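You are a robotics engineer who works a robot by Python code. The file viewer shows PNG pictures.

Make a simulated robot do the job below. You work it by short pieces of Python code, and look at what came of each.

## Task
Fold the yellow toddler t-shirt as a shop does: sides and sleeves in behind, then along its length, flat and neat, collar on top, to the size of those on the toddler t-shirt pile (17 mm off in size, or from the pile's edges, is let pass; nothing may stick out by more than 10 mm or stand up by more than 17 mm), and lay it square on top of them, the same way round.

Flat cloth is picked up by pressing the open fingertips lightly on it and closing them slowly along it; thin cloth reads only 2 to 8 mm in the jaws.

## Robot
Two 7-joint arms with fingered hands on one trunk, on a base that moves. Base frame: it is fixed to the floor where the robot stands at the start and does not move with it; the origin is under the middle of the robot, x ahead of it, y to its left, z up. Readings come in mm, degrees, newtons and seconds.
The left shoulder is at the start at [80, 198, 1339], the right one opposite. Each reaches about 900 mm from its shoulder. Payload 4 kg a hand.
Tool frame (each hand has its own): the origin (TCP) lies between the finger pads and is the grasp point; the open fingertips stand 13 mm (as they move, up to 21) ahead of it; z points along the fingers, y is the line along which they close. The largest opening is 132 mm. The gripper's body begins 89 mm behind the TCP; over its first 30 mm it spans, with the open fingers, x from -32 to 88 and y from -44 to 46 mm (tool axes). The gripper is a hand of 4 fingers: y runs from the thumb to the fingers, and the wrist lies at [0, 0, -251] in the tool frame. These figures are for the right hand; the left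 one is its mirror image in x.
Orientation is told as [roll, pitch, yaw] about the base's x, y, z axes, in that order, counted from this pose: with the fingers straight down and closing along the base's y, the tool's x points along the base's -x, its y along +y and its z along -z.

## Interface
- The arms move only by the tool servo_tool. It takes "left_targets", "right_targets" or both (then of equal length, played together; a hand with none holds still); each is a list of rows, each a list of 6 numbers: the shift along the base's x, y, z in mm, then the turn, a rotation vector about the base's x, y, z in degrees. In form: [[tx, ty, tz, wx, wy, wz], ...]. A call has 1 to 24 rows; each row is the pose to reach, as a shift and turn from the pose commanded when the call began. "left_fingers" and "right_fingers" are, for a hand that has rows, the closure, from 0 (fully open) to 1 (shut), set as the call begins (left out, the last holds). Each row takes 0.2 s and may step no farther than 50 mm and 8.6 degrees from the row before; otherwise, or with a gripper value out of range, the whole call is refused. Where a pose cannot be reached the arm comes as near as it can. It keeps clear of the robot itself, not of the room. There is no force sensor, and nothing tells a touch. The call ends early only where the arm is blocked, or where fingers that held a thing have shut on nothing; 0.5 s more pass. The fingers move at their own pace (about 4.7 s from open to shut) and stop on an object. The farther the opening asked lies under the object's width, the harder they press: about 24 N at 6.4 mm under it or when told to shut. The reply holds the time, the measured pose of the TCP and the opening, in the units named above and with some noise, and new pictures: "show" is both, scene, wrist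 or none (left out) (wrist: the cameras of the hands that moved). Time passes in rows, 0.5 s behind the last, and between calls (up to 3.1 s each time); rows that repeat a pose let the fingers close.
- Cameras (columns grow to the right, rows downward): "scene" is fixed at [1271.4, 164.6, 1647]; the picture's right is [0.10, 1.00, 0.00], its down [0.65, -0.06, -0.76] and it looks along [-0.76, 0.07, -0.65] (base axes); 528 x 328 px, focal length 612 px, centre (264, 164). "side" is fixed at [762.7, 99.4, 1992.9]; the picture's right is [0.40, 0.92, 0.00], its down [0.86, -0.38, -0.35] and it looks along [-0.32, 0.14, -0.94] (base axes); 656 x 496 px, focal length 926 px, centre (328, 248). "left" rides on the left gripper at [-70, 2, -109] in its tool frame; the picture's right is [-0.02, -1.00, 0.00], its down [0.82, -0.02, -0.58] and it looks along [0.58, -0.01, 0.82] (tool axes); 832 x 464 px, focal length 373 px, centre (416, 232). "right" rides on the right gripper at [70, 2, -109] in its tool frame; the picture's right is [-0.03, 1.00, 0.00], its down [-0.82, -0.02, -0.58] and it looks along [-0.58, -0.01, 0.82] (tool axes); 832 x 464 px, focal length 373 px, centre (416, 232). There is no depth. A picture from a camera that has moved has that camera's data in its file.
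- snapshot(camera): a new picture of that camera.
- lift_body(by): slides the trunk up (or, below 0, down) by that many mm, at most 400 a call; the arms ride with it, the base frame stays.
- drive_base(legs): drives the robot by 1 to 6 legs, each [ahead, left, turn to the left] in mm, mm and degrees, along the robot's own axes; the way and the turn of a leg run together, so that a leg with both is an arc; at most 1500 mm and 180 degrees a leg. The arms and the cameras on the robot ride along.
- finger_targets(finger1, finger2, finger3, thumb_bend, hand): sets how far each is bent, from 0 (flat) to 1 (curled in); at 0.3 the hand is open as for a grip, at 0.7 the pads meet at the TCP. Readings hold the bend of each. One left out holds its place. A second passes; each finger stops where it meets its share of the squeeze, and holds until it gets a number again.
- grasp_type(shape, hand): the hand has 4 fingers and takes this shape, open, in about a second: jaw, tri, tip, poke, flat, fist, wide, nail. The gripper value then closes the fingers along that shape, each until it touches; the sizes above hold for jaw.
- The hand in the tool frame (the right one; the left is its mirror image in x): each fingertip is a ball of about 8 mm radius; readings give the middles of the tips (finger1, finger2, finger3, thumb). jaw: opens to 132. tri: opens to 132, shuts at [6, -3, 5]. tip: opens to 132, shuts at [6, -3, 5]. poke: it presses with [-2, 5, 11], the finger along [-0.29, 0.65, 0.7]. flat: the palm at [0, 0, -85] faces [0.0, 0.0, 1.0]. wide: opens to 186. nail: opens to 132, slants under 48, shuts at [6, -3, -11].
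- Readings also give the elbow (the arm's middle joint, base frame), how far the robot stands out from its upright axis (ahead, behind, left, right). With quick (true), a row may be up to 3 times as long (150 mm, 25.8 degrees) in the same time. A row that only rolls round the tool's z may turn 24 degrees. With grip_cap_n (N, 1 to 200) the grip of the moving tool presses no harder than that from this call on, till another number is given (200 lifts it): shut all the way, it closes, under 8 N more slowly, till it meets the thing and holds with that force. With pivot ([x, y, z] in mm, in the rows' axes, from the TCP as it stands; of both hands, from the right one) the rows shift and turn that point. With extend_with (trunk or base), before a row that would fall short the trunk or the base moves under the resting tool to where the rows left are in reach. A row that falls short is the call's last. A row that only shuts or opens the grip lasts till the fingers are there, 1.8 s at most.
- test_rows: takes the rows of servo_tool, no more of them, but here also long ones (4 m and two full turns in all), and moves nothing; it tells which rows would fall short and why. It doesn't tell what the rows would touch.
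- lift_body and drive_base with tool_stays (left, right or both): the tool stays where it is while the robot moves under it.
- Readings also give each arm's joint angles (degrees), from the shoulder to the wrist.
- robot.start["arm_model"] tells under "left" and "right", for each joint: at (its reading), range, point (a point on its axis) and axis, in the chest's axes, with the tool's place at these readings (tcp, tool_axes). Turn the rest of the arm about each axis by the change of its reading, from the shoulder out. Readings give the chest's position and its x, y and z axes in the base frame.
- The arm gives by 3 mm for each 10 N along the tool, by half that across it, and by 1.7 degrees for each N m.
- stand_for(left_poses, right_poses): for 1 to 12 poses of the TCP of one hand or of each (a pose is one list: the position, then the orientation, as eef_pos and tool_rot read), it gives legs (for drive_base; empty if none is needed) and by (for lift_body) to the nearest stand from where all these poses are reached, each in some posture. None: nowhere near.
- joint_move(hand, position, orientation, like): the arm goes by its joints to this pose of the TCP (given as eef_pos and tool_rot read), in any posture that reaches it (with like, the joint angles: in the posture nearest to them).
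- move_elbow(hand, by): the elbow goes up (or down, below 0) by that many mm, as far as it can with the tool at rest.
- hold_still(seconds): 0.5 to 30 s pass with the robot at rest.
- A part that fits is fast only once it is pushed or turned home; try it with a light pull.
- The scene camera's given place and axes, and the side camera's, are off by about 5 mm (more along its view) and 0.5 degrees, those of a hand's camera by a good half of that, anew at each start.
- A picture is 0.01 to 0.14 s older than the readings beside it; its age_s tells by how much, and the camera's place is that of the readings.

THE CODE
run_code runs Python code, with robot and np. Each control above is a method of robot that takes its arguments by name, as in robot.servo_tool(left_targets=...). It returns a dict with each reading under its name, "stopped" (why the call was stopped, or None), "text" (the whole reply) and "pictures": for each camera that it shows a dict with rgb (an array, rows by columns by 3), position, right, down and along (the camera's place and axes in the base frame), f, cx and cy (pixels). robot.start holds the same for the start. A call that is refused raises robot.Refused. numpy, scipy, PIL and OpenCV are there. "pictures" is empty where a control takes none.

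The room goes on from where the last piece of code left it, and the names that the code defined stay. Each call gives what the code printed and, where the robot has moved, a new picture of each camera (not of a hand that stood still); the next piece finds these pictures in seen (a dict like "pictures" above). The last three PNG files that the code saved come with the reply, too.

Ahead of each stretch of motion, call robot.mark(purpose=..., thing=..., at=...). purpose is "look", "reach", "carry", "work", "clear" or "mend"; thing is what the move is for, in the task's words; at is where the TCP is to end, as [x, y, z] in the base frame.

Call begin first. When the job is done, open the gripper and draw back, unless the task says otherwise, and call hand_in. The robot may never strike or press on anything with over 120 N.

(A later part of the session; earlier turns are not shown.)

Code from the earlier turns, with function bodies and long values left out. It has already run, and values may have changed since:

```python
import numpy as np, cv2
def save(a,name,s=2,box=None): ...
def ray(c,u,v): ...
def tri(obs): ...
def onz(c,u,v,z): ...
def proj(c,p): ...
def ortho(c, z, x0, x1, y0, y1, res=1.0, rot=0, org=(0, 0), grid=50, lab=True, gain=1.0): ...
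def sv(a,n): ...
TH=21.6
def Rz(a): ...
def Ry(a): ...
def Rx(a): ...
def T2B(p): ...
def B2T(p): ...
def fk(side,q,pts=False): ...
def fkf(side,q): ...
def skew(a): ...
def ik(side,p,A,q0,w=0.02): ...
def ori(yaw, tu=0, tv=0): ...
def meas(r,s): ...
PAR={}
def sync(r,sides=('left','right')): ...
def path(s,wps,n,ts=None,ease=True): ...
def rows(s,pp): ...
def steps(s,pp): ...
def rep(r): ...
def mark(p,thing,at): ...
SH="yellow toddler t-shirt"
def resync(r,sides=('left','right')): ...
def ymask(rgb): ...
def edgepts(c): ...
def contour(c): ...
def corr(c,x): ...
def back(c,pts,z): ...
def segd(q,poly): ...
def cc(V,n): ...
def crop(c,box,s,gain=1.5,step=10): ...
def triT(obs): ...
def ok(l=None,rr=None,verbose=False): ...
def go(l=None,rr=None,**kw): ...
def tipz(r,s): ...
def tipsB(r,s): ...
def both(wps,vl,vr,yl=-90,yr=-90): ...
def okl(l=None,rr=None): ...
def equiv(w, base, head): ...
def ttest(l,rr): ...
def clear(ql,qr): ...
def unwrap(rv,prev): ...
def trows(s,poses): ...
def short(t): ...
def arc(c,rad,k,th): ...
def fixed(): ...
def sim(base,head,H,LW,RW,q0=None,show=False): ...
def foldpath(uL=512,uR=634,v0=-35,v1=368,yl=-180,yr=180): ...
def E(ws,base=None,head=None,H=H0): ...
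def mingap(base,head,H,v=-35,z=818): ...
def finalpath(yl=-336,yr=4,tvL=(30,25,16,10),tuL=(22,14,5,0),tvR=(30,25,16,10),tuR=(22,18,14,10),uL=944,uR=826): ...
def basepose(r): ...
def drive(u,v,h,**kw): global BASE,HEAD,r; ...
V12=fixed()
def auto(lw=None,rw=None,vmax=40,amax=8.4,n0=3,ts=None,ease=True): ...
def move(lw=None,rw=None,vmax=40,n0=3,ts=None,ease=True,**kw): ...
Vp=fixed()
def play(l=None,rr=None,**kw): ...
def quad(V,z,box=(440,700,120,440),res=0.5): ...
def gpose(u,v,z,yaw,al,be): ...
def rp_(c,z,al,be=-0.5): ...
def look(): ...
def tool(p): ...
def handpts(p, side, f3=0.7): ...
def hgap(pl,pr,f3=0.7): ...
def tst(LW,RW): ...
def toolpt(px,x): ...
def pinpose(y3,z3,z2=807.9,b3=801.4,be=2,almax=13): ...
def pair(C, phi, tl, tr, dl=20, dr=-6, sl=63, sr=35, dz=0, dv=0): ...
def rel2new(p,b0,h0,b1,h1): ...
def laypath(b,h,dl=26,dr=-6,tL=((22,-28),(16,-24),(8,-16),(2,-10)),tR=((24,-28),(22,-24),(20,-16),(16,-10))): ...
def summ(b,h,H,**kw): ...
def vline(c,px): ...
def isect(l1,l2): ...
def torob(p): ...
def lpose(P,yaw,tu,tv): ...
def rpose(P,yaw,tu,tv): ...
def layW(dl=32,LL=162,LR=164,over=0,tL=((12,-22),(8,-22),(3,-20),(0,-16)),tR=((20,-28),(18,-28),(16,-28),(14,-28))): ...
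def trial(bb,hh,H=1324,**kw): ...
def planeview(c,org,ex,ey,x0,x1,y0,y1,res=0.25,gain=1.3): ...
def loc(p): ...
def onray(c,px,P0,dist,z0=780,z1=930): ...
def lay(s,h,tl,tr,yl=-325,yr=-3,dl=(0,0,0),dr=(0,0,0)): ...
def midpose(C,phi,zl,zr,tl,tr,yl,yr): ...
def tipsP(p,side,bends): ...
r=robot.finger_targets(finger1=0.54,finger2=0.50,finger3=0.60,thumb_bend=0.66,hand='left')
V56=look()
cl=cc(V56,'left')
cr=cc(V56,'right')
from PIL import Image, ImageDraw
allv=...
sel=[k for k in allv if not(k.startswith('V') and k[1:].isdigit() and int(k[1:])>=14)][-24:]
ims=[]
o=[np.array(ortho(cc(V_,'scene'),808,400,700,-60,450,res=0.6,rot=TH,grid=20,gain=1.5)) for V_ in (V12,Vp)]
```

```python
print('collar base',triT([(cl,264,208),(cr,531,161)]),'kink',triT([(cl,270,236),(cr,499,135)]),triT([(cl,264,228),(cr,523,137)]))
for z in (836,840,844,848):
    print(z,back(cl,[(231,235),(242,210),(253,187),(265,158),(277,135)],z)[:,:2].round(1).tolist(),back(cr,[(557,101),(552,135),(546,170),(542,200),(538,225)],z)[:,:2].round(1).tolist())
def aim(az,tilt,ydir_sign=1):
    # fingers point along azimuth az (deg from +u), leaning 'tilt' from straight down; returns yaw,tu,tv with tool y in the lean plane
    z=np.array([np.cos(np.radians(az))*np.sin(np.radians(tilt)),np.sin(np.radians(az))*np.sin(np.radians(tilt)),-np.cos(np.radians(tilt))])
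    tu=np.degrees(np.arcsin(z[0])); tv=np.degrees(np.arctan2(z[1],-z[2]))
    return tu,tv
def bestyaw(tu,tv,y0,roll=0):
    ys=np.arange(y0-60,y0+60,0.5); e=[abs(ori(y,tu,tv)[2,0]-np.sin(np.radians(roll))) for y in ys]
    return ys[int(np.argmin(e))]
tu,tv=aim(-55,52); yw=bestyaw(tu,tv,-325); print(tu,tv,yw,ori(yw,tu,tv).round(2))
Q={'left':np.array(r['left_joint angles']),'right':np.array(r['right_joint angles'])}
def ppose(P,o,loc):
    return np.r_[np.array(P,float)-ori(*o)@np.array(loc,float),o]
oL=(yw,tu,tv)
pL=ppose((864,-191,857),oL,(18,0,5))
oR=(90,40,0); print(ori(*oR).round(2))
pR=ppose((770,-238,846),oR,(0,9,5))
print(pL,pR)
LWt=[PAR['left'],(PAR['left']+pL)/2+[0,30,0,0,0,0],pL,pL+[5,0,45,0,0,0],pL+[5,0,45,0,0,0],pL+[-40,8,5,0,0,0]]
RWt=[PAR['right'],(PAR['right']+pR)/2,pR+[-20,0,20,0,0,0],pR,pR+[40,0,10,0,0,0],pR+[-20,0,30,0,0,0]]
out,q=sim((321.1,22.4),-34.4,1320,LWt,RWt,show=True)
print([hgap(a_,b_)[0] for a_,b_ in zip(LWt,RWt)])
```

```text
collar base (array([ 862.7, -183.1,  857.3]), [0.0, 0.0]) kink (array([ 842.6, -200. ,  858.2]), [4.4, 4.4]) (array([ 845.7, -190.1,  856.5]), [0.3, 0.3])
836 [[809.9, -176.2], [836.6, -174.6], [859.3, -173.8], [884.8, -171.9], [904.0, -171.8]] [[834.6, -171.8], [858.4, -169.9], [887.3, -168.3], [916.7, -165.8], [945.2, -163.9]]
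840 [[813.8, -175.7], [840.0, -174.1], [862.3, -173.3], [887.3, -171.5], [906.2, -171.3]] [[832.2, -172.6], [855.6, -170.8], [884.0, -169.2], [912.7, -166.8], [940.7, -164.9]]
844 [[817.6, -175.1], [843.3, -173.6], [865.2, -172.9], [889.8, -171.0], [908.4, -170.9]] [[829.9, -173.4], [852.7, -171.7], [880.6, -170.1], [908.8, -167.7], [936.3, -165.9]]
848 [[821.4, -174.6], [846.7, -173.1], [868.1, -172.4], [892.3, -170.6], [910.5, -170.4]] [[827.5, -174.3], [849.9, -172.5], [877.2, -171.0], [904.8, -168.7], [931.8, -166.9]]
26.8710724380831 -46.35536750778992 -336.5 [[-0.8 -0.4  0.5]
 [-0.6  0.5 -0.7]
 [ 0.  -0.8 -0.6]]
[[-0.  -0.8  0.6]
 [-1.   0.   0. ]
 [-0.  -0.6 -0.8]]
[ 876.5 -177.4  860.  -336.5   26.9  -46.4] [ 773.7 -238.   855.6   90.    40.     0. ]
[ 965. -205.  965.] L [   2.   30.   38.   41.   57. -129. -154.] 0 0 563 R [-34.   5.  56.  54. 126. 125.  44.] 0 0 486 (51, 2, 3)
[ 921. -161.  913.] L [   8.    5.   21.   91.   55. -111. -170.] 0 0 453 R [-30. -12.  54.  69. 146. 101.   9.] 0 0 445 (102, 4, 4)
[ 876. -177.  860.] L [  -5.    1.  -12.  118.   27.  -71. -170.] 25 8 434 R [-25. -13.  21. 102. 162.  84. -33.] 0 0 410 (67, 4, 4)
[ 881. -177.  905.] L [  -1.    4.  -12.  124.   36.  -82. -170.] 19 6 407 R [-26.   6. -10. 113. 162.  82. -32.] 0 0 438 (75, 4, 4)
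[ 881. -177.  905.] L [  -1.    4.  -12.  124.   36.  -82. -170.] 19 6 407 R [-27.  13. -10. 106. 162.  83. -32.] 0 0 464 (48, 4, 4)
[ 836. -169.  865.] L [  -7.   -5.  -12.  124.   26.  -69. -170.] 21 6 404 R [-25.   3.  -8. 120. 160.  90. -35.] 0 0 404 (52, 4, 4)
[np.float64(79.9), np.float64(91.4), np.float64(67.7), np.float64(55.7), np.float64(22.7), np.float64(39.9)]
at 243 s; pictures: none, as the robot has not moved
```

```python
for az in (-30,-40,-55,-70):
  for tilt in (25,33,40):
    for roll in (0,-12,12):
      tu,tv=aim(az,tilt); yw=bestyaw(tu,tv,-360+90+az,roll); oL=(yw,tu,tv)
      pL=ppose((852,-188,848),oL,(18,9,5))
      LWt=[PAR['left'],(PAR['left']+pL)/2+[0,30,0,0,0,0],pL,pL+[5,0,45,0,0,0],pL+[5,0,45,0,0,0],pL+[-40,8,5,0,0,0]]
      out,q=sim((321.1,22.4),-34.4,1320,LWt,RWt)
      print(az,tilt,roll,round(yw),'err',[round(o[0][0][1]) for o in out[2:]],'j7',[round(o[0][0][0][6]) for o in out[2:]],'cl',min(o[1][0] for o in out),'gap',[round(hgap(a_,b_)[0]) for a_,b_ in zip(LWt[2:],RWt[2:])])
```

```text
-30 25 0 -302 err [0, 0, 0, 0] j7 [-136, -133, -133, -132] cl 39 gap [38, 37, 17, 27]
-30 25 -12 -332 err [0, 0, 0, 0] j7 [-164, -161, -161, -160] cl 37 gap [34, 48, 12, 11]
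-30 25 12 -273 err [0, 0, 0, 0] j7 [-107, -104, -104, -103] cl 38 gap [28, 17, 12, 25]
-30 33 0 -304 err [0, 0, 0, 0] j7 [-139, -137, -137, -134] cl 35 gap [38, 37, 17, 30]
-30 33 -12 -327 err [0, 0, 0, 0] j7 [-161, -159, -159, -156] cl 32 gap [31, 47, 14, 14]
-30 33 12 -282 err [0, 0, 0, 0] j7 [-117, -115, -115, -112] cl 34 gap [34, 23, 13, 33]
-30 40 0 -307 err [0, 0, 0, 0] j7 [-141, -140, -140, -136] cl 31 gap [38, 37, 17, 31]
-30 40 -12 -326 err [0, 0, 0, 0] j7 [-159, -158, -158, -154] cl 29 gap [30, 46, 14, 15]
-30 40 12 -288 err [0, 0, 0, 0] j7 [-122, -121, -121, -117] cl 32 gap [38, 25, 14, 38]
-40 25 0 -313 err [0, 0, 0, 0] j7 [-149, -145, -145, -144] cl 46 gap [47, 43, 17, 30]
-40 25 -12 -342 err [6, 0, 0, 0] j7 [-170, -168, -168, -169] cl 42 gap [37, 47, 8, 10]
-40 25 12 -284 err [0, 0, 0, 0] j7 [-120, -116, -116, -116] cl 46 gap [38, 26, 15, 35]
-40 33 0 -315 err [0, 0, 0, 0] j7 [-153, -150, -150, -149] cl 43 gap [47, 43, 17, 32]
-40 33 -12 -338 err [3, 0, 0, 0] j7 [-170, -168, -168, -168] cl 40 gap [37, 48, 9, 14]
-40 33 12 -292 err [0, 0, 0, 0] j7 [-132, -128, -128, -127] cl 44 gap [45, 31, 16, 41]
-40 40 0 -318 err [0, 0, 0, 0] j7 [-157, -155, -155, -153] cl 41 gap [47, 43, 17, 33]
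-40 40 -12 -336 err [5, 0, 0, 0] j7 [-170, -170, -170, -169] cl 38 gap [38, 48, 9, 15]
-40 40 12 -298 err [0, 0, 0, 0] j7 [-139, -136, -136, -134] cl 42 gap [50, 33, 16, 45]
-55 25 0 -328 err [0, 0, 0, 0] j7 [-166, -161, -161, -162] cl 51 gap [55, 48, 15, 31]
-55 25 -12 -357 err [37, 23, 23, 26] j7 [-170, -170, -170, -170] cl 39 gap [40, 39, -1, 6]
-55 25 12 -298 err [0, 0, 0, 0] j7 [-138, -133, -133, -134] cl 51 gap [52, 37, 17, 44]
-55 33 0 -330 err [0, 0, 0, 0] j7 [-170, -165, -165, -166] cl 51 gap [56, 48, 15, 31]
-55 33 -12 -352 err [35, 24, 24, 26] j7 [-170, -170, -170, -170] cl 35 gap [42, 42, 1, 10]
-55 33 12 -307 err [0, 0, 0, 0] j7 [-151, -147, -147, -148] cl 51 gap [60, 40, 18, 48]
-55 40 0 -332 err [9, 1, 1, 4] j7 [-170, -170, -170, -170] cl 51 gap [58, 48, 15, 31]
-55 40 -12 -350 err [36, 29, 29, 30] j7 [-170, -170, -170, -170] cl 28 gap [44, 43, 2, 13]
-55 40 12 -313 err [0, 0, 0, 0] j7 [-162, -157, -157, -158] cl 51 gap [65, 42, 17, 49]
-70 25 0 -342 err [11, 0, 0, 2] j7 [-170, -168, -168, -170] cl 51 gap [60, 48, 10, 27]
-70 25 -12 -371 err [66, 46, 46, 52] j7 [-170, -170, -170, -170] cl 51 gap [37, 30, -11, -1]
-70 25 12 -312 err [0, 0, 0, 0] j7 [-154, -148, -148, -150] cl 51 gap [66, 44, 17, 49]
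-70 33 0 -343 err [25, 12, 12, 17] j7 [-170, -170, -170, -170] cl 51 gap [61, 48, 10, 27]
-70 33 -12 -366 err [67, 50, 50, 55] j7 [-170, -170, -170, -170] cl 51 gap [41, 34, -7, 3]
-70 33 12 -320 err [0, 0, 0, 0] j7 [-168, -162, -162, -165] cl 51 gap [72, 46, 17, 47]
-70 40 0 -344 err [37, 24, 24, 30] j7 [-170, -170, -170, -170] cl 51 gap [61, 47, 9, 27]
-70 40 -12 -364 err [72, 57, 57, 62] j7 [-170, -170, -170, -170] cl 51 gap [43, 36, -4, 6]
-70 40 12 -326 err [7, 0, 0, 2] j7 [-170, -167, -167, -170] cl 51 gap [74, 47, 17, 44]
at 243 s; pictures: none, as the robot has not moved
```

```python
az=-42
tu,tv=aim(az,35); yw=bestyaw(tu,tv,-360+90+az,-2); oL=(yw,tu,tv); print(oL)
dL=np.array([np.cos(np.radians(az)),np.sin(np.radians(az)),0])
def Lp(P): return ppose(P,oL,(17.5,9,5))
oR=(90,40,0)
def Rp(P,o=None): return ppose(P,o or oR,(0,11,5))
A0=np.array([845,-179,849.])
LW=[(PAR['left']+Lp(A0))/2+[0,15,20,0,0,0],Lp(A0-dL*8+[0,0,16])]
RW=[(PAR['right']+Rp((745,-238,866)))/2+[-15,0,12,0,0,0],Rp((748,-238,858))]
print(tst(LW+[Lp(A0),Lp(A0+dL*18),Lp(A0+dL*18+[5,0,45]),Lp(A0+dL*18+[5,0,45])],RW+[RW[-1]]*3+[Rp((808,-238,857))]))
print([hgap(a_,b_)[0] for a_,b_ in zip(LW,RW)],LW,RW)
print(tipsP(LW[-1],'left',[0.66,0.69,0.5,0.45]).round(0),tipsP(RW[-1],'right',[0.68]*4).round(0))
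```

```text
(np.float64(-321.0), np.float64(25.229832862281356), np.float64(-25.104513512266834))
(True, 'every row is in reach')
[np.float64(98.1), np.float64(57.0)] [array([ 912.6, -172.5,  931.9, -323. ,   12.6,  -18.6]), array([ 854.3, -164.6,  874.8, -321. ,   25.2,  -25.1])] [array([ 762.6, -236.5,  930.5,   43.5,   27. ,   -5. ]), array([ 753.2, -238. ,  868.9,   90. ,   40. ,    0. ])]
[[ 861. -145.  863.]
 [ 839. -174.  865.]
 [ 867. -204.  894.]
 [ 897. -183.  900.]] [[ 748. -256.  858.]
 [ 748. -220.  858.]
 [ 765. -220.  872.]
 [ 765. -256.  872.]]
at 243 s; pictures: scene, side
```

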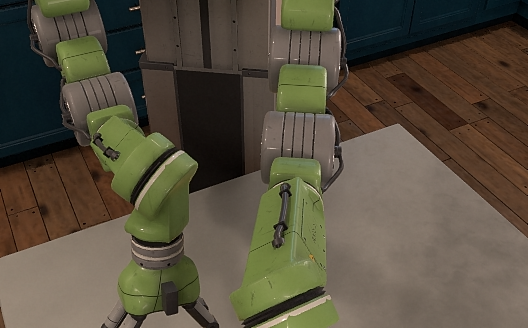

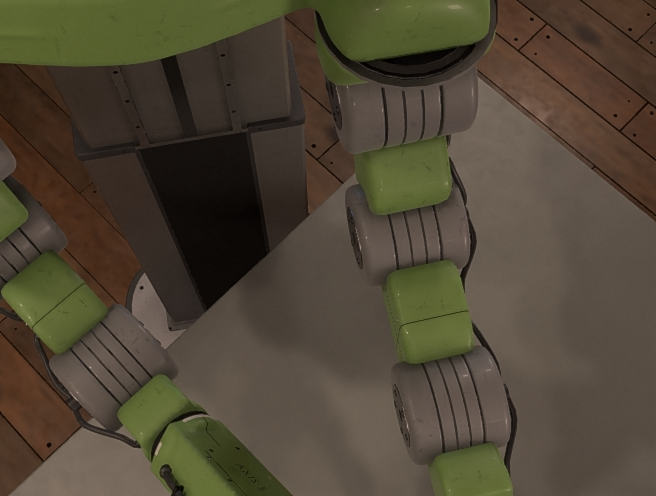

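```python
mark('mend',SH,LW[-1][:3])
r=robot.finger_targets(finger1=0.66,finger2=0.69,finger3=0.50,thumb_bend=0.45,hand='left')
move(LW,RW,n0=17,rf=0.95)
V57=look()
cl=cc(V57,'left'); cr=cc(V57,'right')
for s in ('left','right'):
    print(s,[B2T(p).round(0).tolist() for p in tipsB(r,s)])
```

```text
rows 17
t 248.5 stopped None chest z 1320.2
left [ 854.4 -164.8  874.5] err [ 0.1 -0.2 -0.3] aerr [ 0.1 -0.2 -0.2] open 48.3 q [  -6.  -21.   38.   92.   27.  -88. -160.]
   tips y [ 14.1   9.3 -41.  -49.1] z [5.8 6.  5.7 5.3] lowest [854.3 855.6 884.7 891. ] bend [0.66, 0.69, 0.5, 0.46]
right [ 753.1 -238.6  868.9] err [-0.2 -0.6 -0. ] aerr [0.2 0.  0.1] open 6.3 q [-25. -24.  42.  88. 165.  77. -32.]
   tips y [ 10.9  11.2 -10.8 -11.3] z [5.  5.1 5.4 4.8] lowest [850.  849.9 863.8 864.4] bend [0.68, 0.68, 0.68, 0.68]
left [[861.0, -146.0, 862.0], [839.0, -175.0, 864.0], [867.0, -204.0, 893.0], [898.0, -183.0, 899.0]]
right [[748.0, -256.0, 858.0], [748.0, -221.0, 858.0], [765.0, -221.0, 872.0], [765.0, -257.0, 872.0]]
at 249 s; pictures: scene, right, left, side
```

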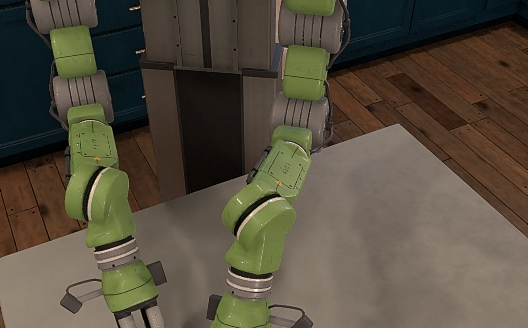

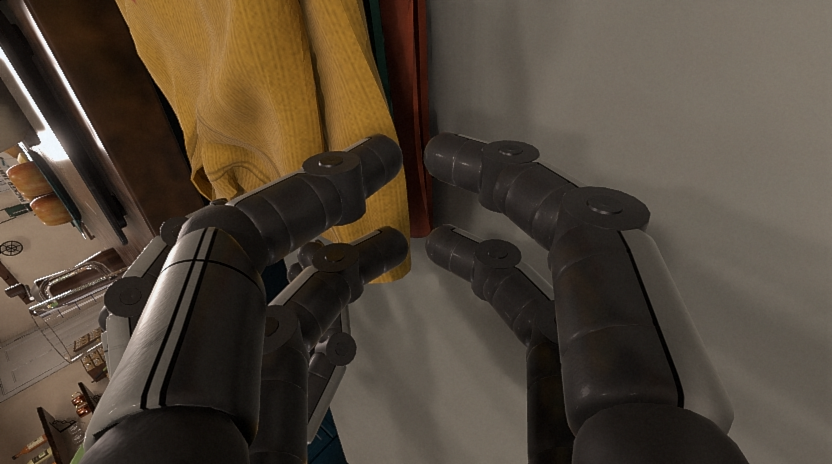

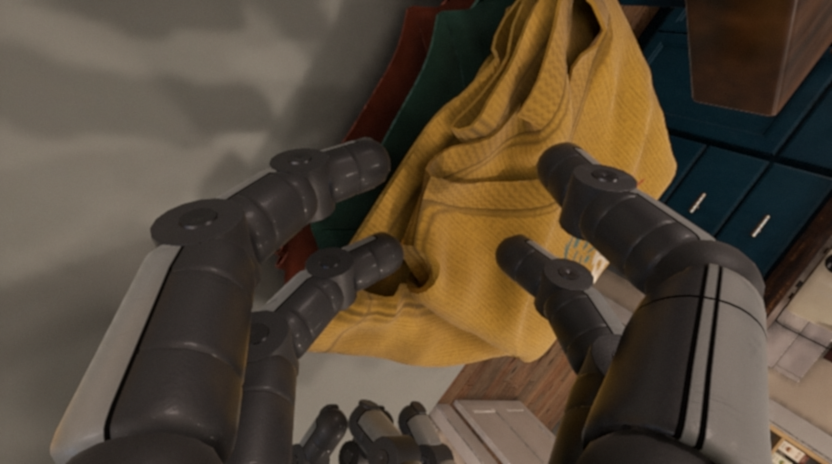

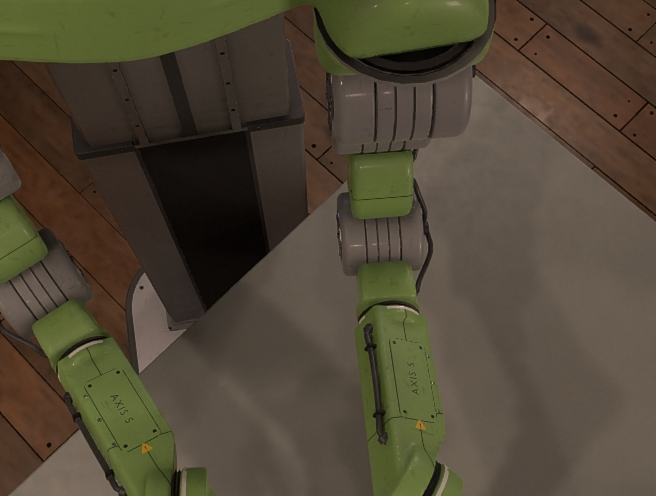

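```python
print(B2T(cl['position']).round(0),B2T(cr['position']).round(0))
sv(crop(cl,(300,90,520,370),4,gain=1.4,step=20),'a.png')
c56=cc(V56,'right')
for z in (834,838,842,846,850):
    print(z,back(cl,[(352,236),(372,205),(400,163),(425,130),(450,100)],z)[:,:2].round(1).tolist(),back(c56,[(557,101),(552,135),(546,170),(542,200)],z)[:,:2].round(1).tolist())
print('tip',triT([(cl,431,177),(c56,545,174)]),'base',triT([(cl,423,200),(c56,531,161)]))
```

```text
[860. -75. 968.] [ 682. -309.  951.]
834 [[832.0, -183.8], [849.2, -182.8], [872.2, -181.9], [890.8, -182.7], [908.5, -184.4]] [[835.8, -171.3], [859.8, -169.5], [889.0, -167.9], [918.6, -165.4]]
838 [[832.9, -180.5], [849.5, -179.6], [871.8, -178.8], [889.9, -179.5], [907.1, -181.1]] [[833.4, -172.2], [857.0, -170.4], [885.6, -168.8], [914.7, -166.3]]
842 [[833.7, -177.3], [849.8, -176.4], [871.4, -175.6], [889.0, -176.3], [905.6, -177.9]] [[831.0, -173.0], [854.2, -171.2], [882.3, -169.7], [910.7, -167.2]]
846 [[834.5, -174.1], [850.2, -173.2], [871.1, -172.4], [888.1, -173.1], [904.2, -174.6]] [[828.7, -173.8], [851.3, -172.1], [878.9, -170.6], [906.8, -168.2]]
850 [[835.4, -170.8], [850.5, -170.0], [870.7, -169.2], [887.2, -169.9], [902.8, -171.4]] [[826.3, -174.7], [848.5, -173.0], [875.5, -171.4], [902.9, -169.1]]
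tip (array([ 871.6, -174.7,  861.4]), [2.1, 2.1]) base (array([ 863.7, -183.6,  857.4]), [0.9, 0.9])
at 249 s; pictures: a.png
```

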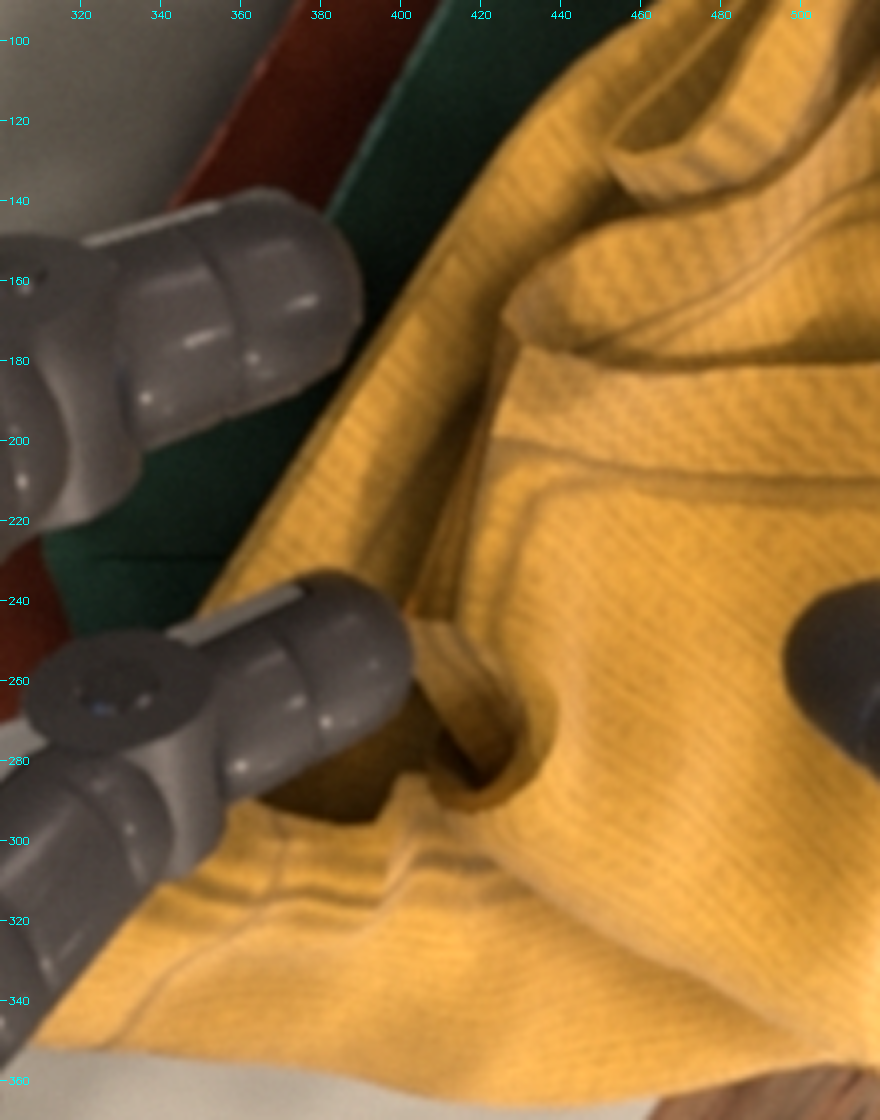

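```python
A1=np.array([853,-175,847.]); A2=np.array([861,-191,847.])
mark('mend',SH,Lp(A2)[:3])
move([Lp(A1+[-3,1,7]),Lp(A1),Lp(A2)],None,n0=8)
V58=look(); cl=cc(V58,'left')
print([B2T(p).round(0).tolist() for p in tipsB(r,'left')])
sv(crop(cl,(300,90,560,370),3.5,gain=1.4,step=20),'a.png')
```

```text
rows 8
t 250.6 stopped None chest z 1320.2
left [ 876.6 -181.8  858.5] err [0.3 0.2 1.7] aerr [ 0.  -0.1 -0.2] open 49.1 q [  -5.  -15.   36.   86.   26.  -85. -161.]
   tips y [ 14.8   6.5 -41.  -49.1] z [5.4 3.9 5.7 5.3] lowest [838.2 843.  868.7 875. ] bend [0.66, 0.71, 0.5, 0.46]
right [ 753.1 -238.3  869.1] err [-0.1 -0.3  0.2] aerr [ 0.3  0.  -0. ] open 6.3 q [-25. -24.  41.  88. 165.  78. -32.]
   tips y [ 10.9  11.2 -10.8 -11.3] z [5.  5.1 5.4 4.8] lowest [850.2 850.1 864.  864.6] bend [0.68, 0.68, 0.68, 0.68]
[[883.0, -162.0, 846.0], [862.0, -192.0, 851.0], [889.0, -221.0, 877.0], [920.0, -200.0, 883.0]]
at 251 s; pictures: scene, left, side, a.png
```

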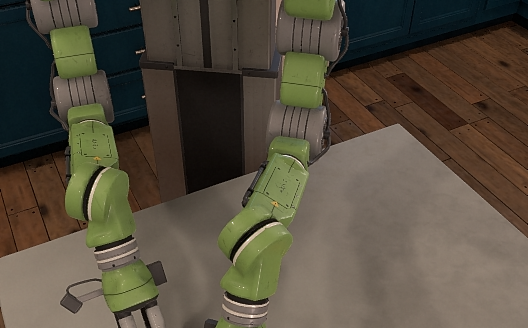

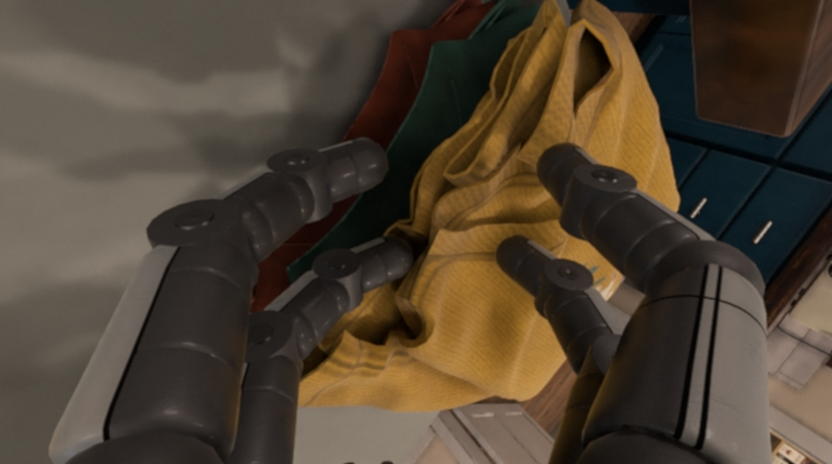

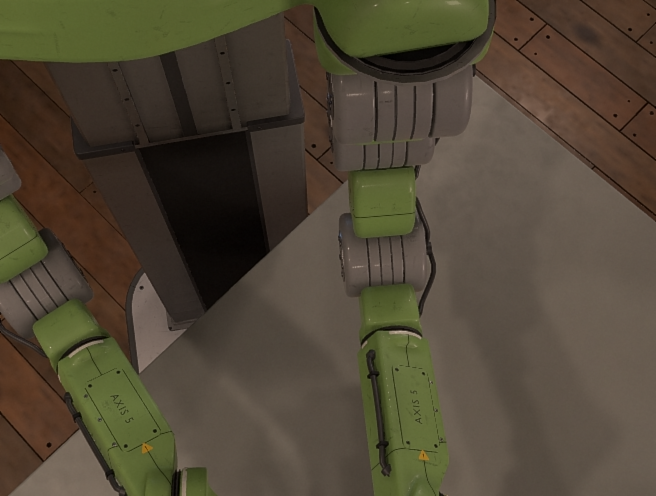

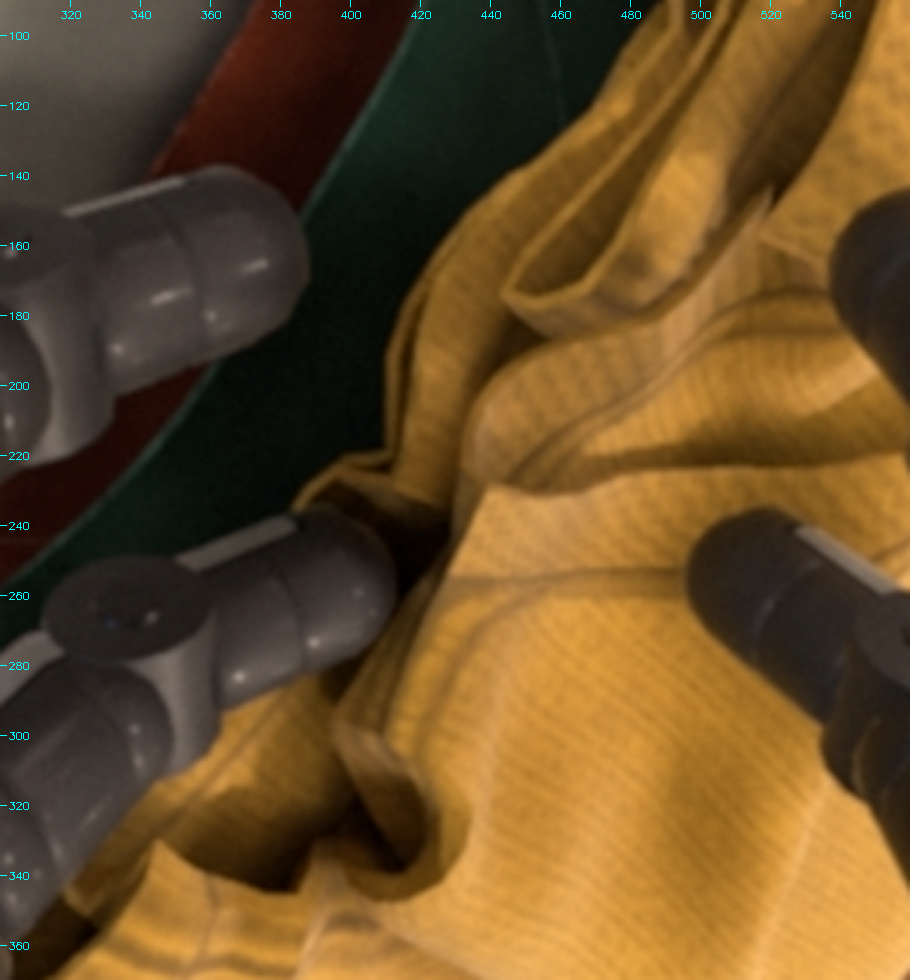

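```python
a=np.array(crop(cc(V57,'right'),(100,0,460,300),2,gain=1.4,step=40)); b=np.array(crop(cc(V58,'right'),(100,0,460,300),2,gain=1.4,step=40))
sv(np.hstack([a,b]),'a.png')
o=[np.array(ortho(cc(V_,'left'),z_,770,1010,-420,-130,res=0.6,rot=TH,grid=20,gain=1.3)) for z_ in (836,862) for V_ in (V57,V58)]
sv(np.vstack([np.hstack(o[:2]),np.hstack(o[2:])]),'b.png')
```

```text
at 251 s; pictures: a.png, b.png
```

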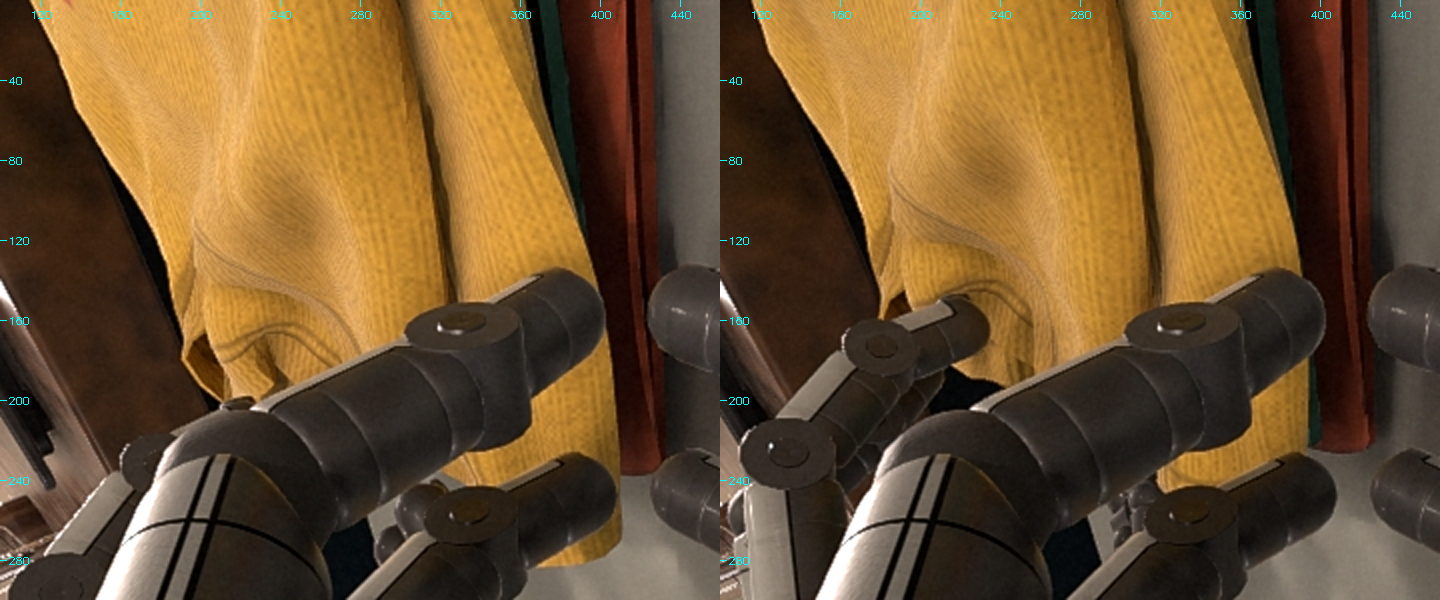

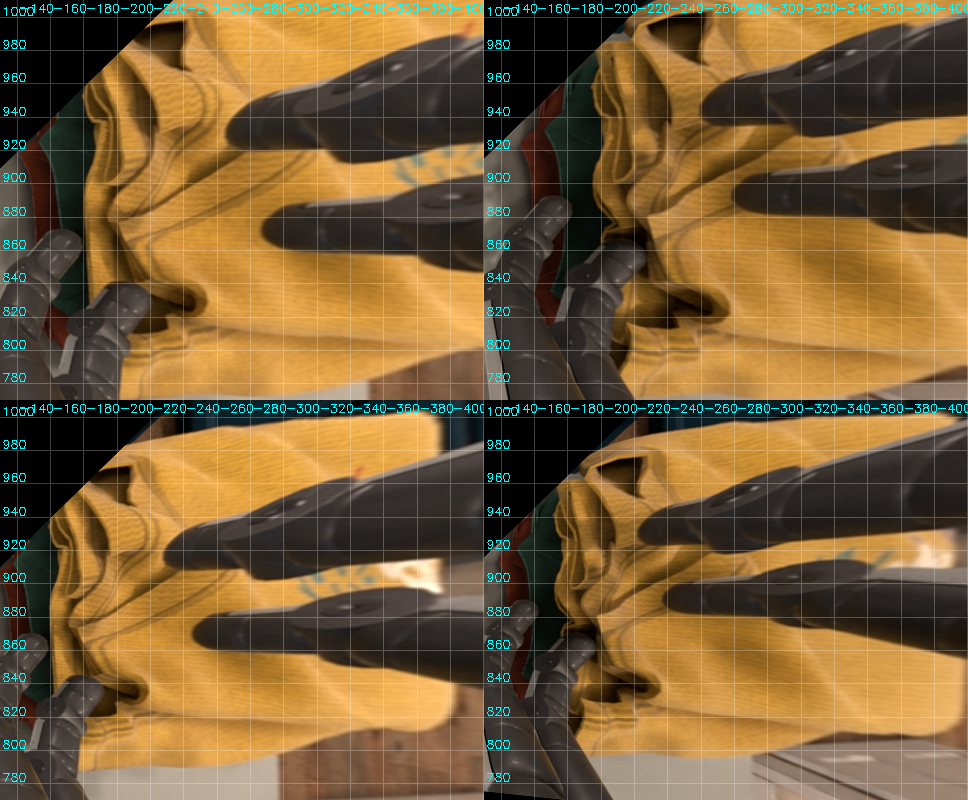

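```python
for nm,V_,pt in (('57',V57,(418,237)),('58',V58,(414,226))):
    print('red near end',nm,back(cc(V_,'right'),[pt],812).round(1))
sv(np.hstack([np.array(crop(cc(V57,'left'),(250,0,520,330),2.4,gain=2.2,step=20)),np.array(crop(cc(V58,'left'),(250,0,520,330),2.4,gain=2.2,step=20))]),'a.png')
print('red far tip',back(cc(V57,'left'),[(408,8)],816).round(1),back(cc(V58,'left'),[(392,31)],816).round(1))
print('green far tip',back(cc(V57,'left'),[(438,12)],833).round(1),back(cc(V58,'left'),[(432,43)],833).round(1))
print('green near tip',back(cc(V57,'left'),[(311,226)],833).round(1),back(cc(V58,'left'),[(287,270)],833).round(1))
```

```text
red near end 57 [[ 801.3 -172.3  812. ]]
red near end 58 [[ 804.4 -178.7  812. ]]
red far tip [[ 926. -152.  816.]] [[ 930.9 -161.   816. ]]
green far tip [[ 927.6 -154.6  833. ]] [[ 933.3 -167.4  833. ]]
green near tip [[ 827.5 -163.3  833. ]] [[ 833.9 -172.5  833. ]]
at 251 s; pictures: a.png
```

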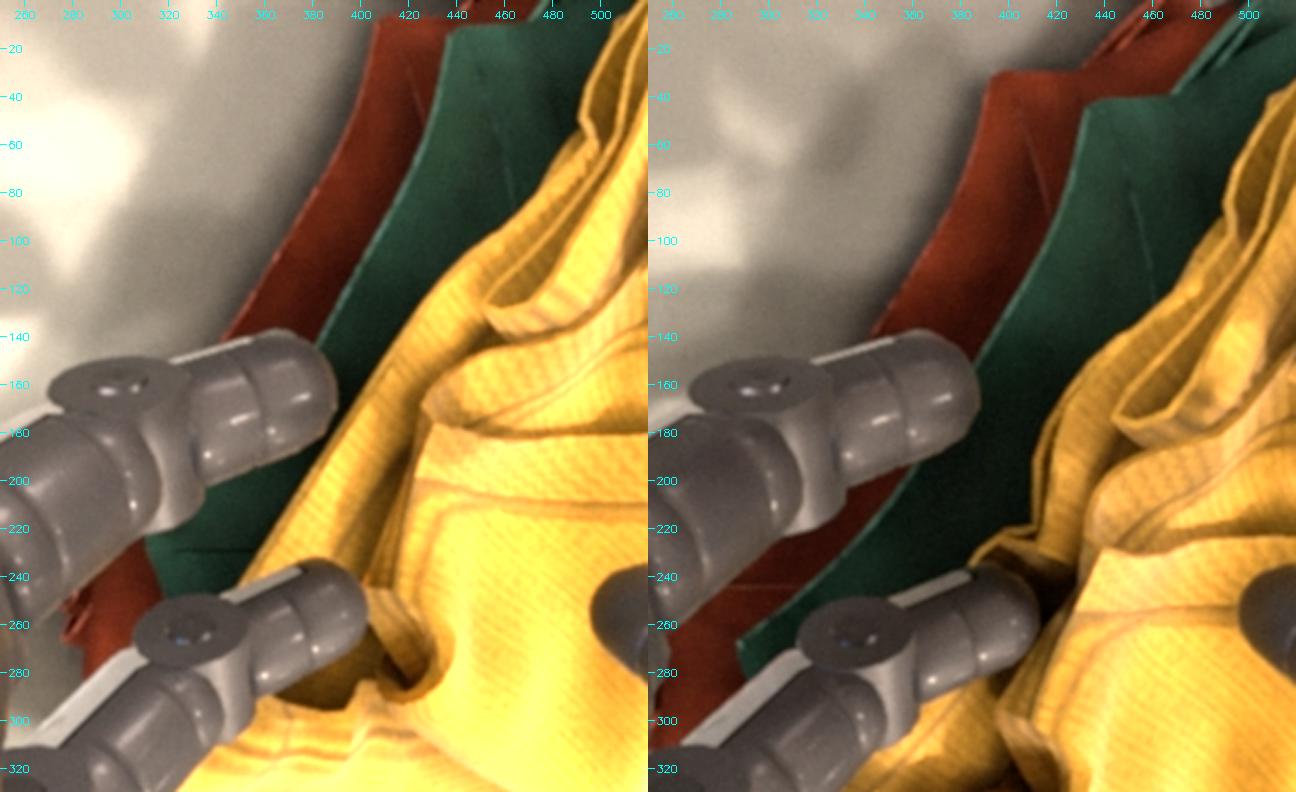

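```python
mark('mend',SH,Lp(A1)[:3])
move([Lp(A1+[-0.5,1,0])],None,n0=6)
V59=look(); cl=cc(V59,'left')
print([B2T(p).round(0).tolist() for p in tipsB(r,'left')])
sv(crop(cl,(250,0,560,370),2.8,gain=1.8,step=20),'a.png')
a=np.array(crop(cc(V57,'right'),(100,0,460,300),2,gain=1.4,step=40)); b=np.array(crop(cc(V59,'right'),(100,0,460,300),2,gain=1.4,step=40))
sv(np.hstack([a,b]),'b.png')
```

```text
rows 6
t 252.1 stopped None chest z 1320.2
left [ 868.  -166.   857.1] err [ 0.2 -1.   0.3] aerr [ 0.  -0.1 -0.2] open 48.9 q [  -4.  -19.   36.   89.   27.  -85. -162.]
   tips y [ 14.8   5.8 -41.  -49.1] z [5.4 4.4 5.7 5.3] lowest [836.8 841.6 867.3 873.6] bend [0.66, 0.71, 0.5, 0.46]
right [ 753.  -238.4  869.1] err [-0.2 -0.4  0.2] aerr [ 0.3  0.  -0. ] open 6.3 q [-25. -24.  41.  88. 165.  78. -32.]
   tips y [ 10.9  11.2 -10.8 -11.3] z [5.  5.1 5.4 4.8] lowest [850.2 850.1 864.  864.6] bend [0.68, 0.68, 0.68, 0.68]
[[875.0, -146.0, 845.0], [854.0, -176.0, 850.0], [881.0, -205.0, 875.0], [911.0, -184.0, 882.0]]
at 252 s; pictures: scene, left, side, a.png, b.png
```

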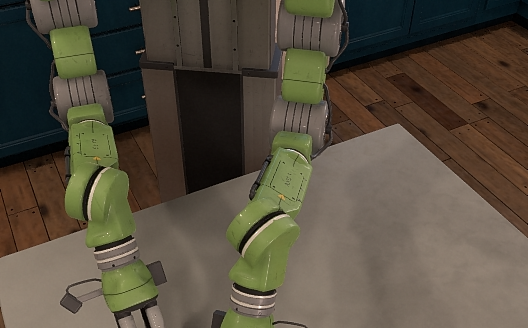

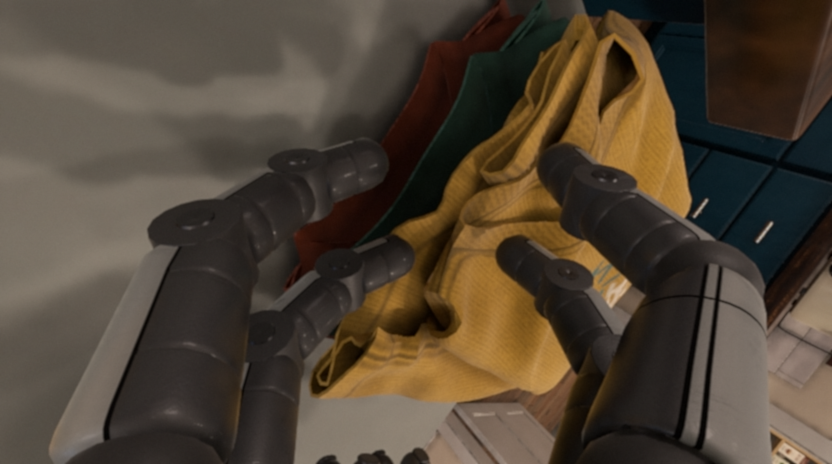

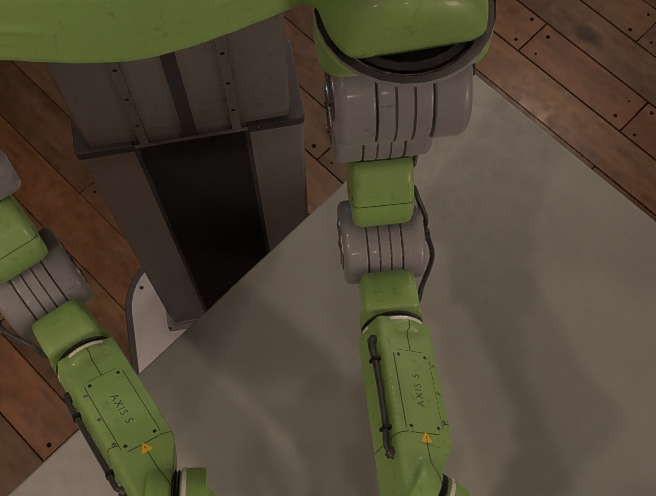

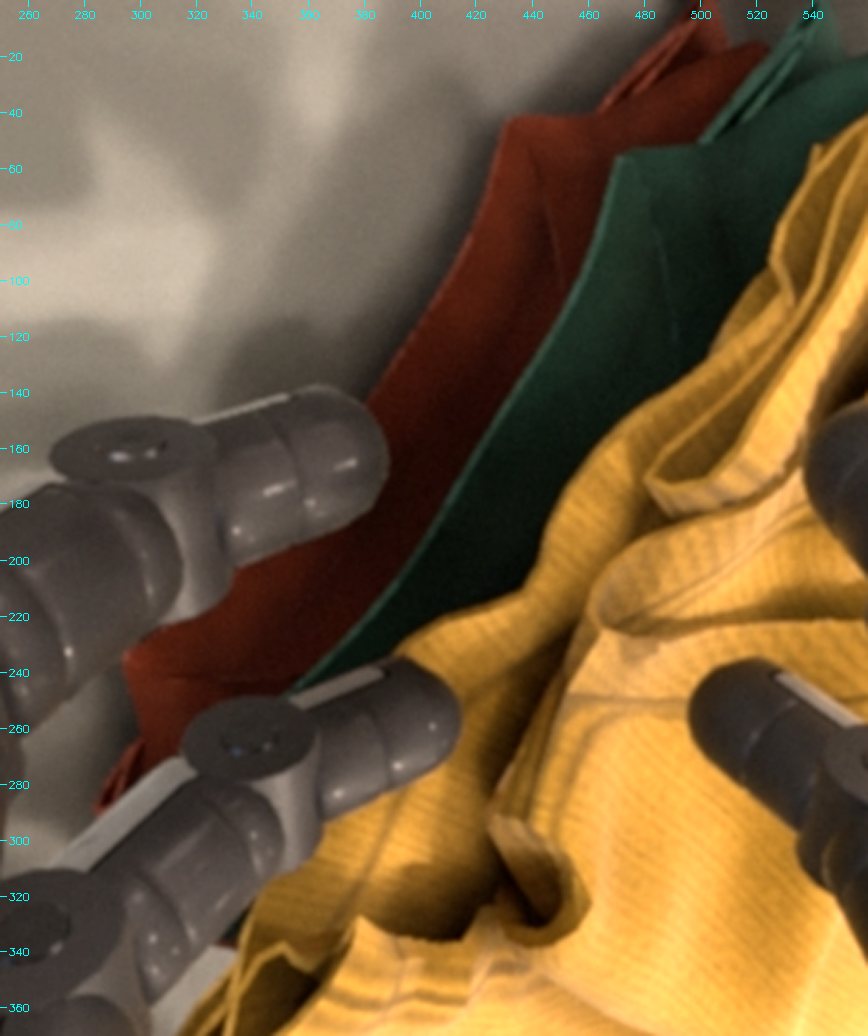

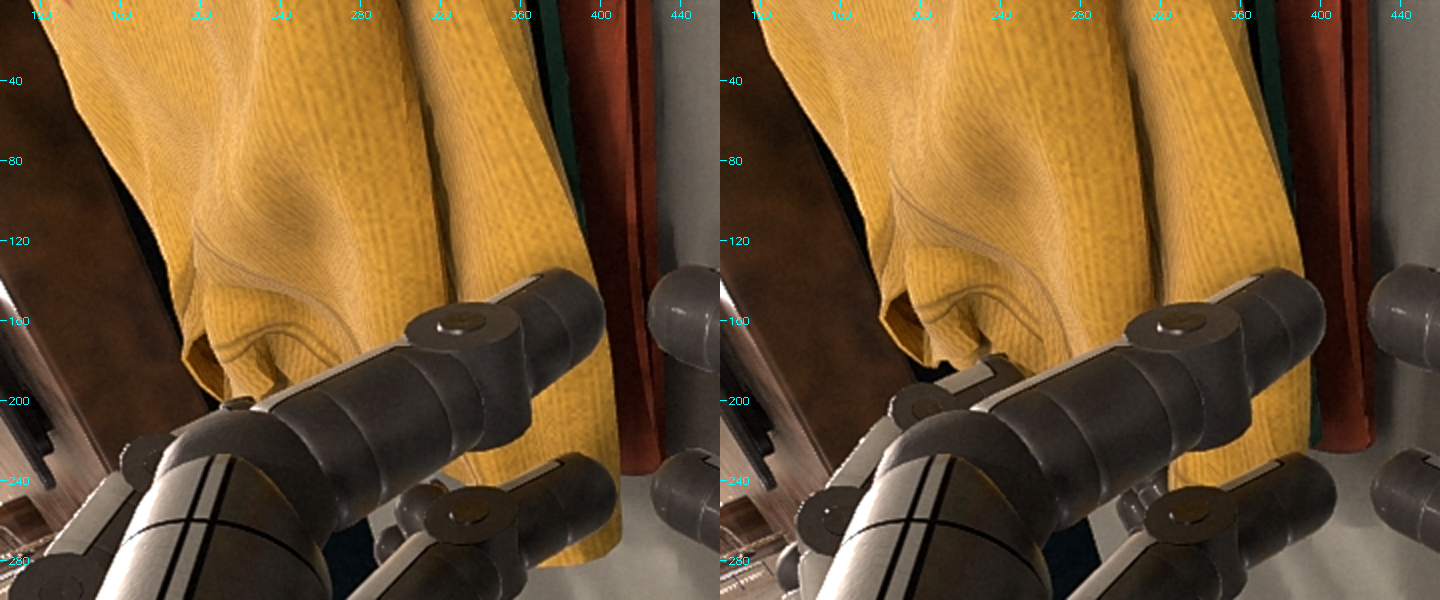

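```python
print('red far tip',back(cl,[(432,42)],816).round(1),'green far tip',back(cl,[(470,56)],833).round(1),'red near tip',back(cl,[(294,234)],816).round(1))
for z in (855,858,861): print(z,back(cl,[(466,223),(452,248),(440,280),(426,295),(450,335),(522,227)],z)[:,:2].round(1).tolist())
print('hem edge',back(cl,[(345,320),(395,232),(437,210),(462,160)],846)[:,:2].round(1).tolist(),'flap corner',back(cl,[(378,328)],862).round(1))
for az,tilt in ((-42,20),(-55,20),(-55,15),(-60,22)):
    tu,tv=aim(az,tilt); yw=bestyaw(tu,tv,-360+90+az,0); o=(yw,tu,tv)
    p=ppose((866,-191,853),o,(17.5,9,5))
    print(az,tilt,np.round(o),tipsP(p,'left',[0.60,0.69,0.5,0.45]).round(0).tolist(),tst([p,p+[0,0,45,0,0,0],p+[-45,20,10,0,0,0]],[PAR['right']]*3))
```

```text
red far tip [[ 931.4 -161.   816. ]] green far tip [[ 933.  -167.6  833. ]] red near tip [[ 834.7 -159.7  816. ]]
855 [[880.3, -199.1], [868.5, -201.4], [853.9, -208.0], [845.2, -206.3], [831.0, -242.9], [895.8, -236.6]]
858 [[880.1, -195.2], [868.6, -197.5], [854.5, -203.9], [846.1, -202.2], [832.4, -237.7], [895.1, -231.5]]
861 [[879.9, -191.4], [868.8, -193.6], [855.1, -199.8], [847.0, -198.1], [833.7, -232.5], [894.5, -226.5]]
hem edge [[818.9, -183.7], [860.8, -177.5], [877.7, -189.8], [899.6, -184.4]] flap corner [[ 827.7 -184.5  862. ]]
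-42 20 [-314.   15.  -14.] [[879.0, -155.0, 848.0], [866.0, -191.0, 853.0], [901.0, -223.0, 870.0], [931.0, -202.0, 873.0]] (True, 'every row is in reach')
-55 20 [-326.   11.  -17.] [[886.0, -158.0, 847.0], [866.0, -191.0, 853.0], [893.0, -230.0, 870.0], [927.0, -216.0, 873.0]] (True, 'every row is in reach')
-55 15 [-326.    9.  -12.] [[886.0, -158.0, 849.0], [866.0, -191.0, 853.0], [894.0, -231.0, 866.0], [928.0, -217.0, 868.0]] (True, 'every row is in reach')
-60 22 [-332.   11.  -19.] [[889.0, -160.0, 847.0], [866.0, -191.0, 853.0], [889.0, -232.0, 872.0], [924.0, -220.0, 875.0]] (True, 'every row is in reach')
at 252 s; pictures: scene, side
```

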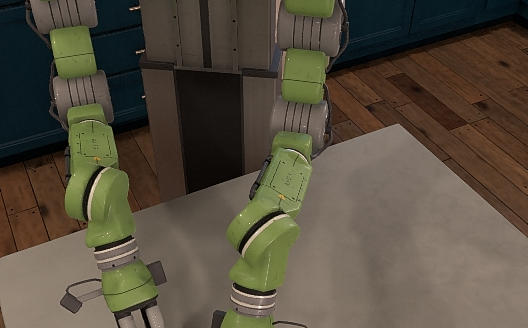

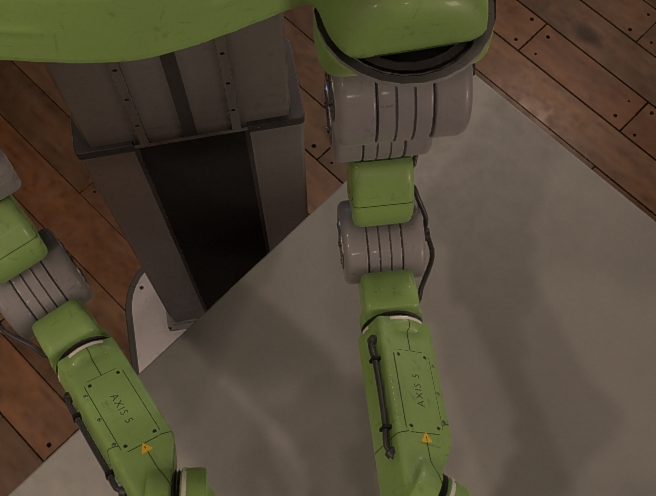

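```python
oL=(-326,6,-17)
def Lp(P,o=None): return ppose(P,o or oL,(17.5,7,5))
B1=np.array([863,-190,852.])
print(tipsP(Lp(B1),'left',[0.66,0.70,0.5,0.45]).round(0).tolist())
LW=[(PAR['left']+Lp(B1))/2+[-1,2,10,0,0,0],Lp(B1+[0,0,7]),Lp(B1)]
print(tst(LW+[Lp(B1+[0,10,45]),Lp(B1+[-45,20,10])],[PAR['right']]*5))
mark('mend',SH,LW[-1][:3])
move(LW,None,n0=8)
V60=look(); cl=cc(V60,'left')
print([B2T(p).round(0).tolist() for p in tipsB(r,'left')])
sv(crop(cl,(300,90,560,370),3.5,gain=1.6,step=20),'a.png')
```

```text
[[888.0, -164.0, 847.0], [861.0, -189.0, 851.0], [890.0, -228.0, 867.0], [924.0, -214.0, 866.0]]
(True, 'every row is in reach')
rows 8
t 254.2 stopped None chest z 1320.3
left [ 880.7 -183.8  858. ] err [-0.1  0.4  0.6] aerr [ 0.  -0.  -0.2] open 48.7 q [  -1.   -1.   40.   67.   47. -112. -162.]
   tips y [ 14.8   8.9 -41.  -49.1] z [5.4 4.6 5.7 5.3] lowest [839.  844.4 858.3 858.1] bend [0.66, 0.7, 0.5, 0.46]
right [ 753.  -238.   869.3] err [-0.2  0.   0.4] aerr [0.2 0.  0. ] open 6.3 q [-25. -24.  41.  88. 165.  78. -32.]
   tips y [ 10.9  11.2 -10.8 -11.3] z [5.  5.1 5.4 4.8] lowest [850.4 850.3 864.2 864.8] bend [0.68, 0.68, 0.68, 0.68]
[[888.0, -164.0, 847.0], [862.0, -188.0, 852.0], [889.0, -227.0, 866.0], [924.0, -213.0, 866.0]]
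at 254 s; pictures: scene, left, side, a.png
```

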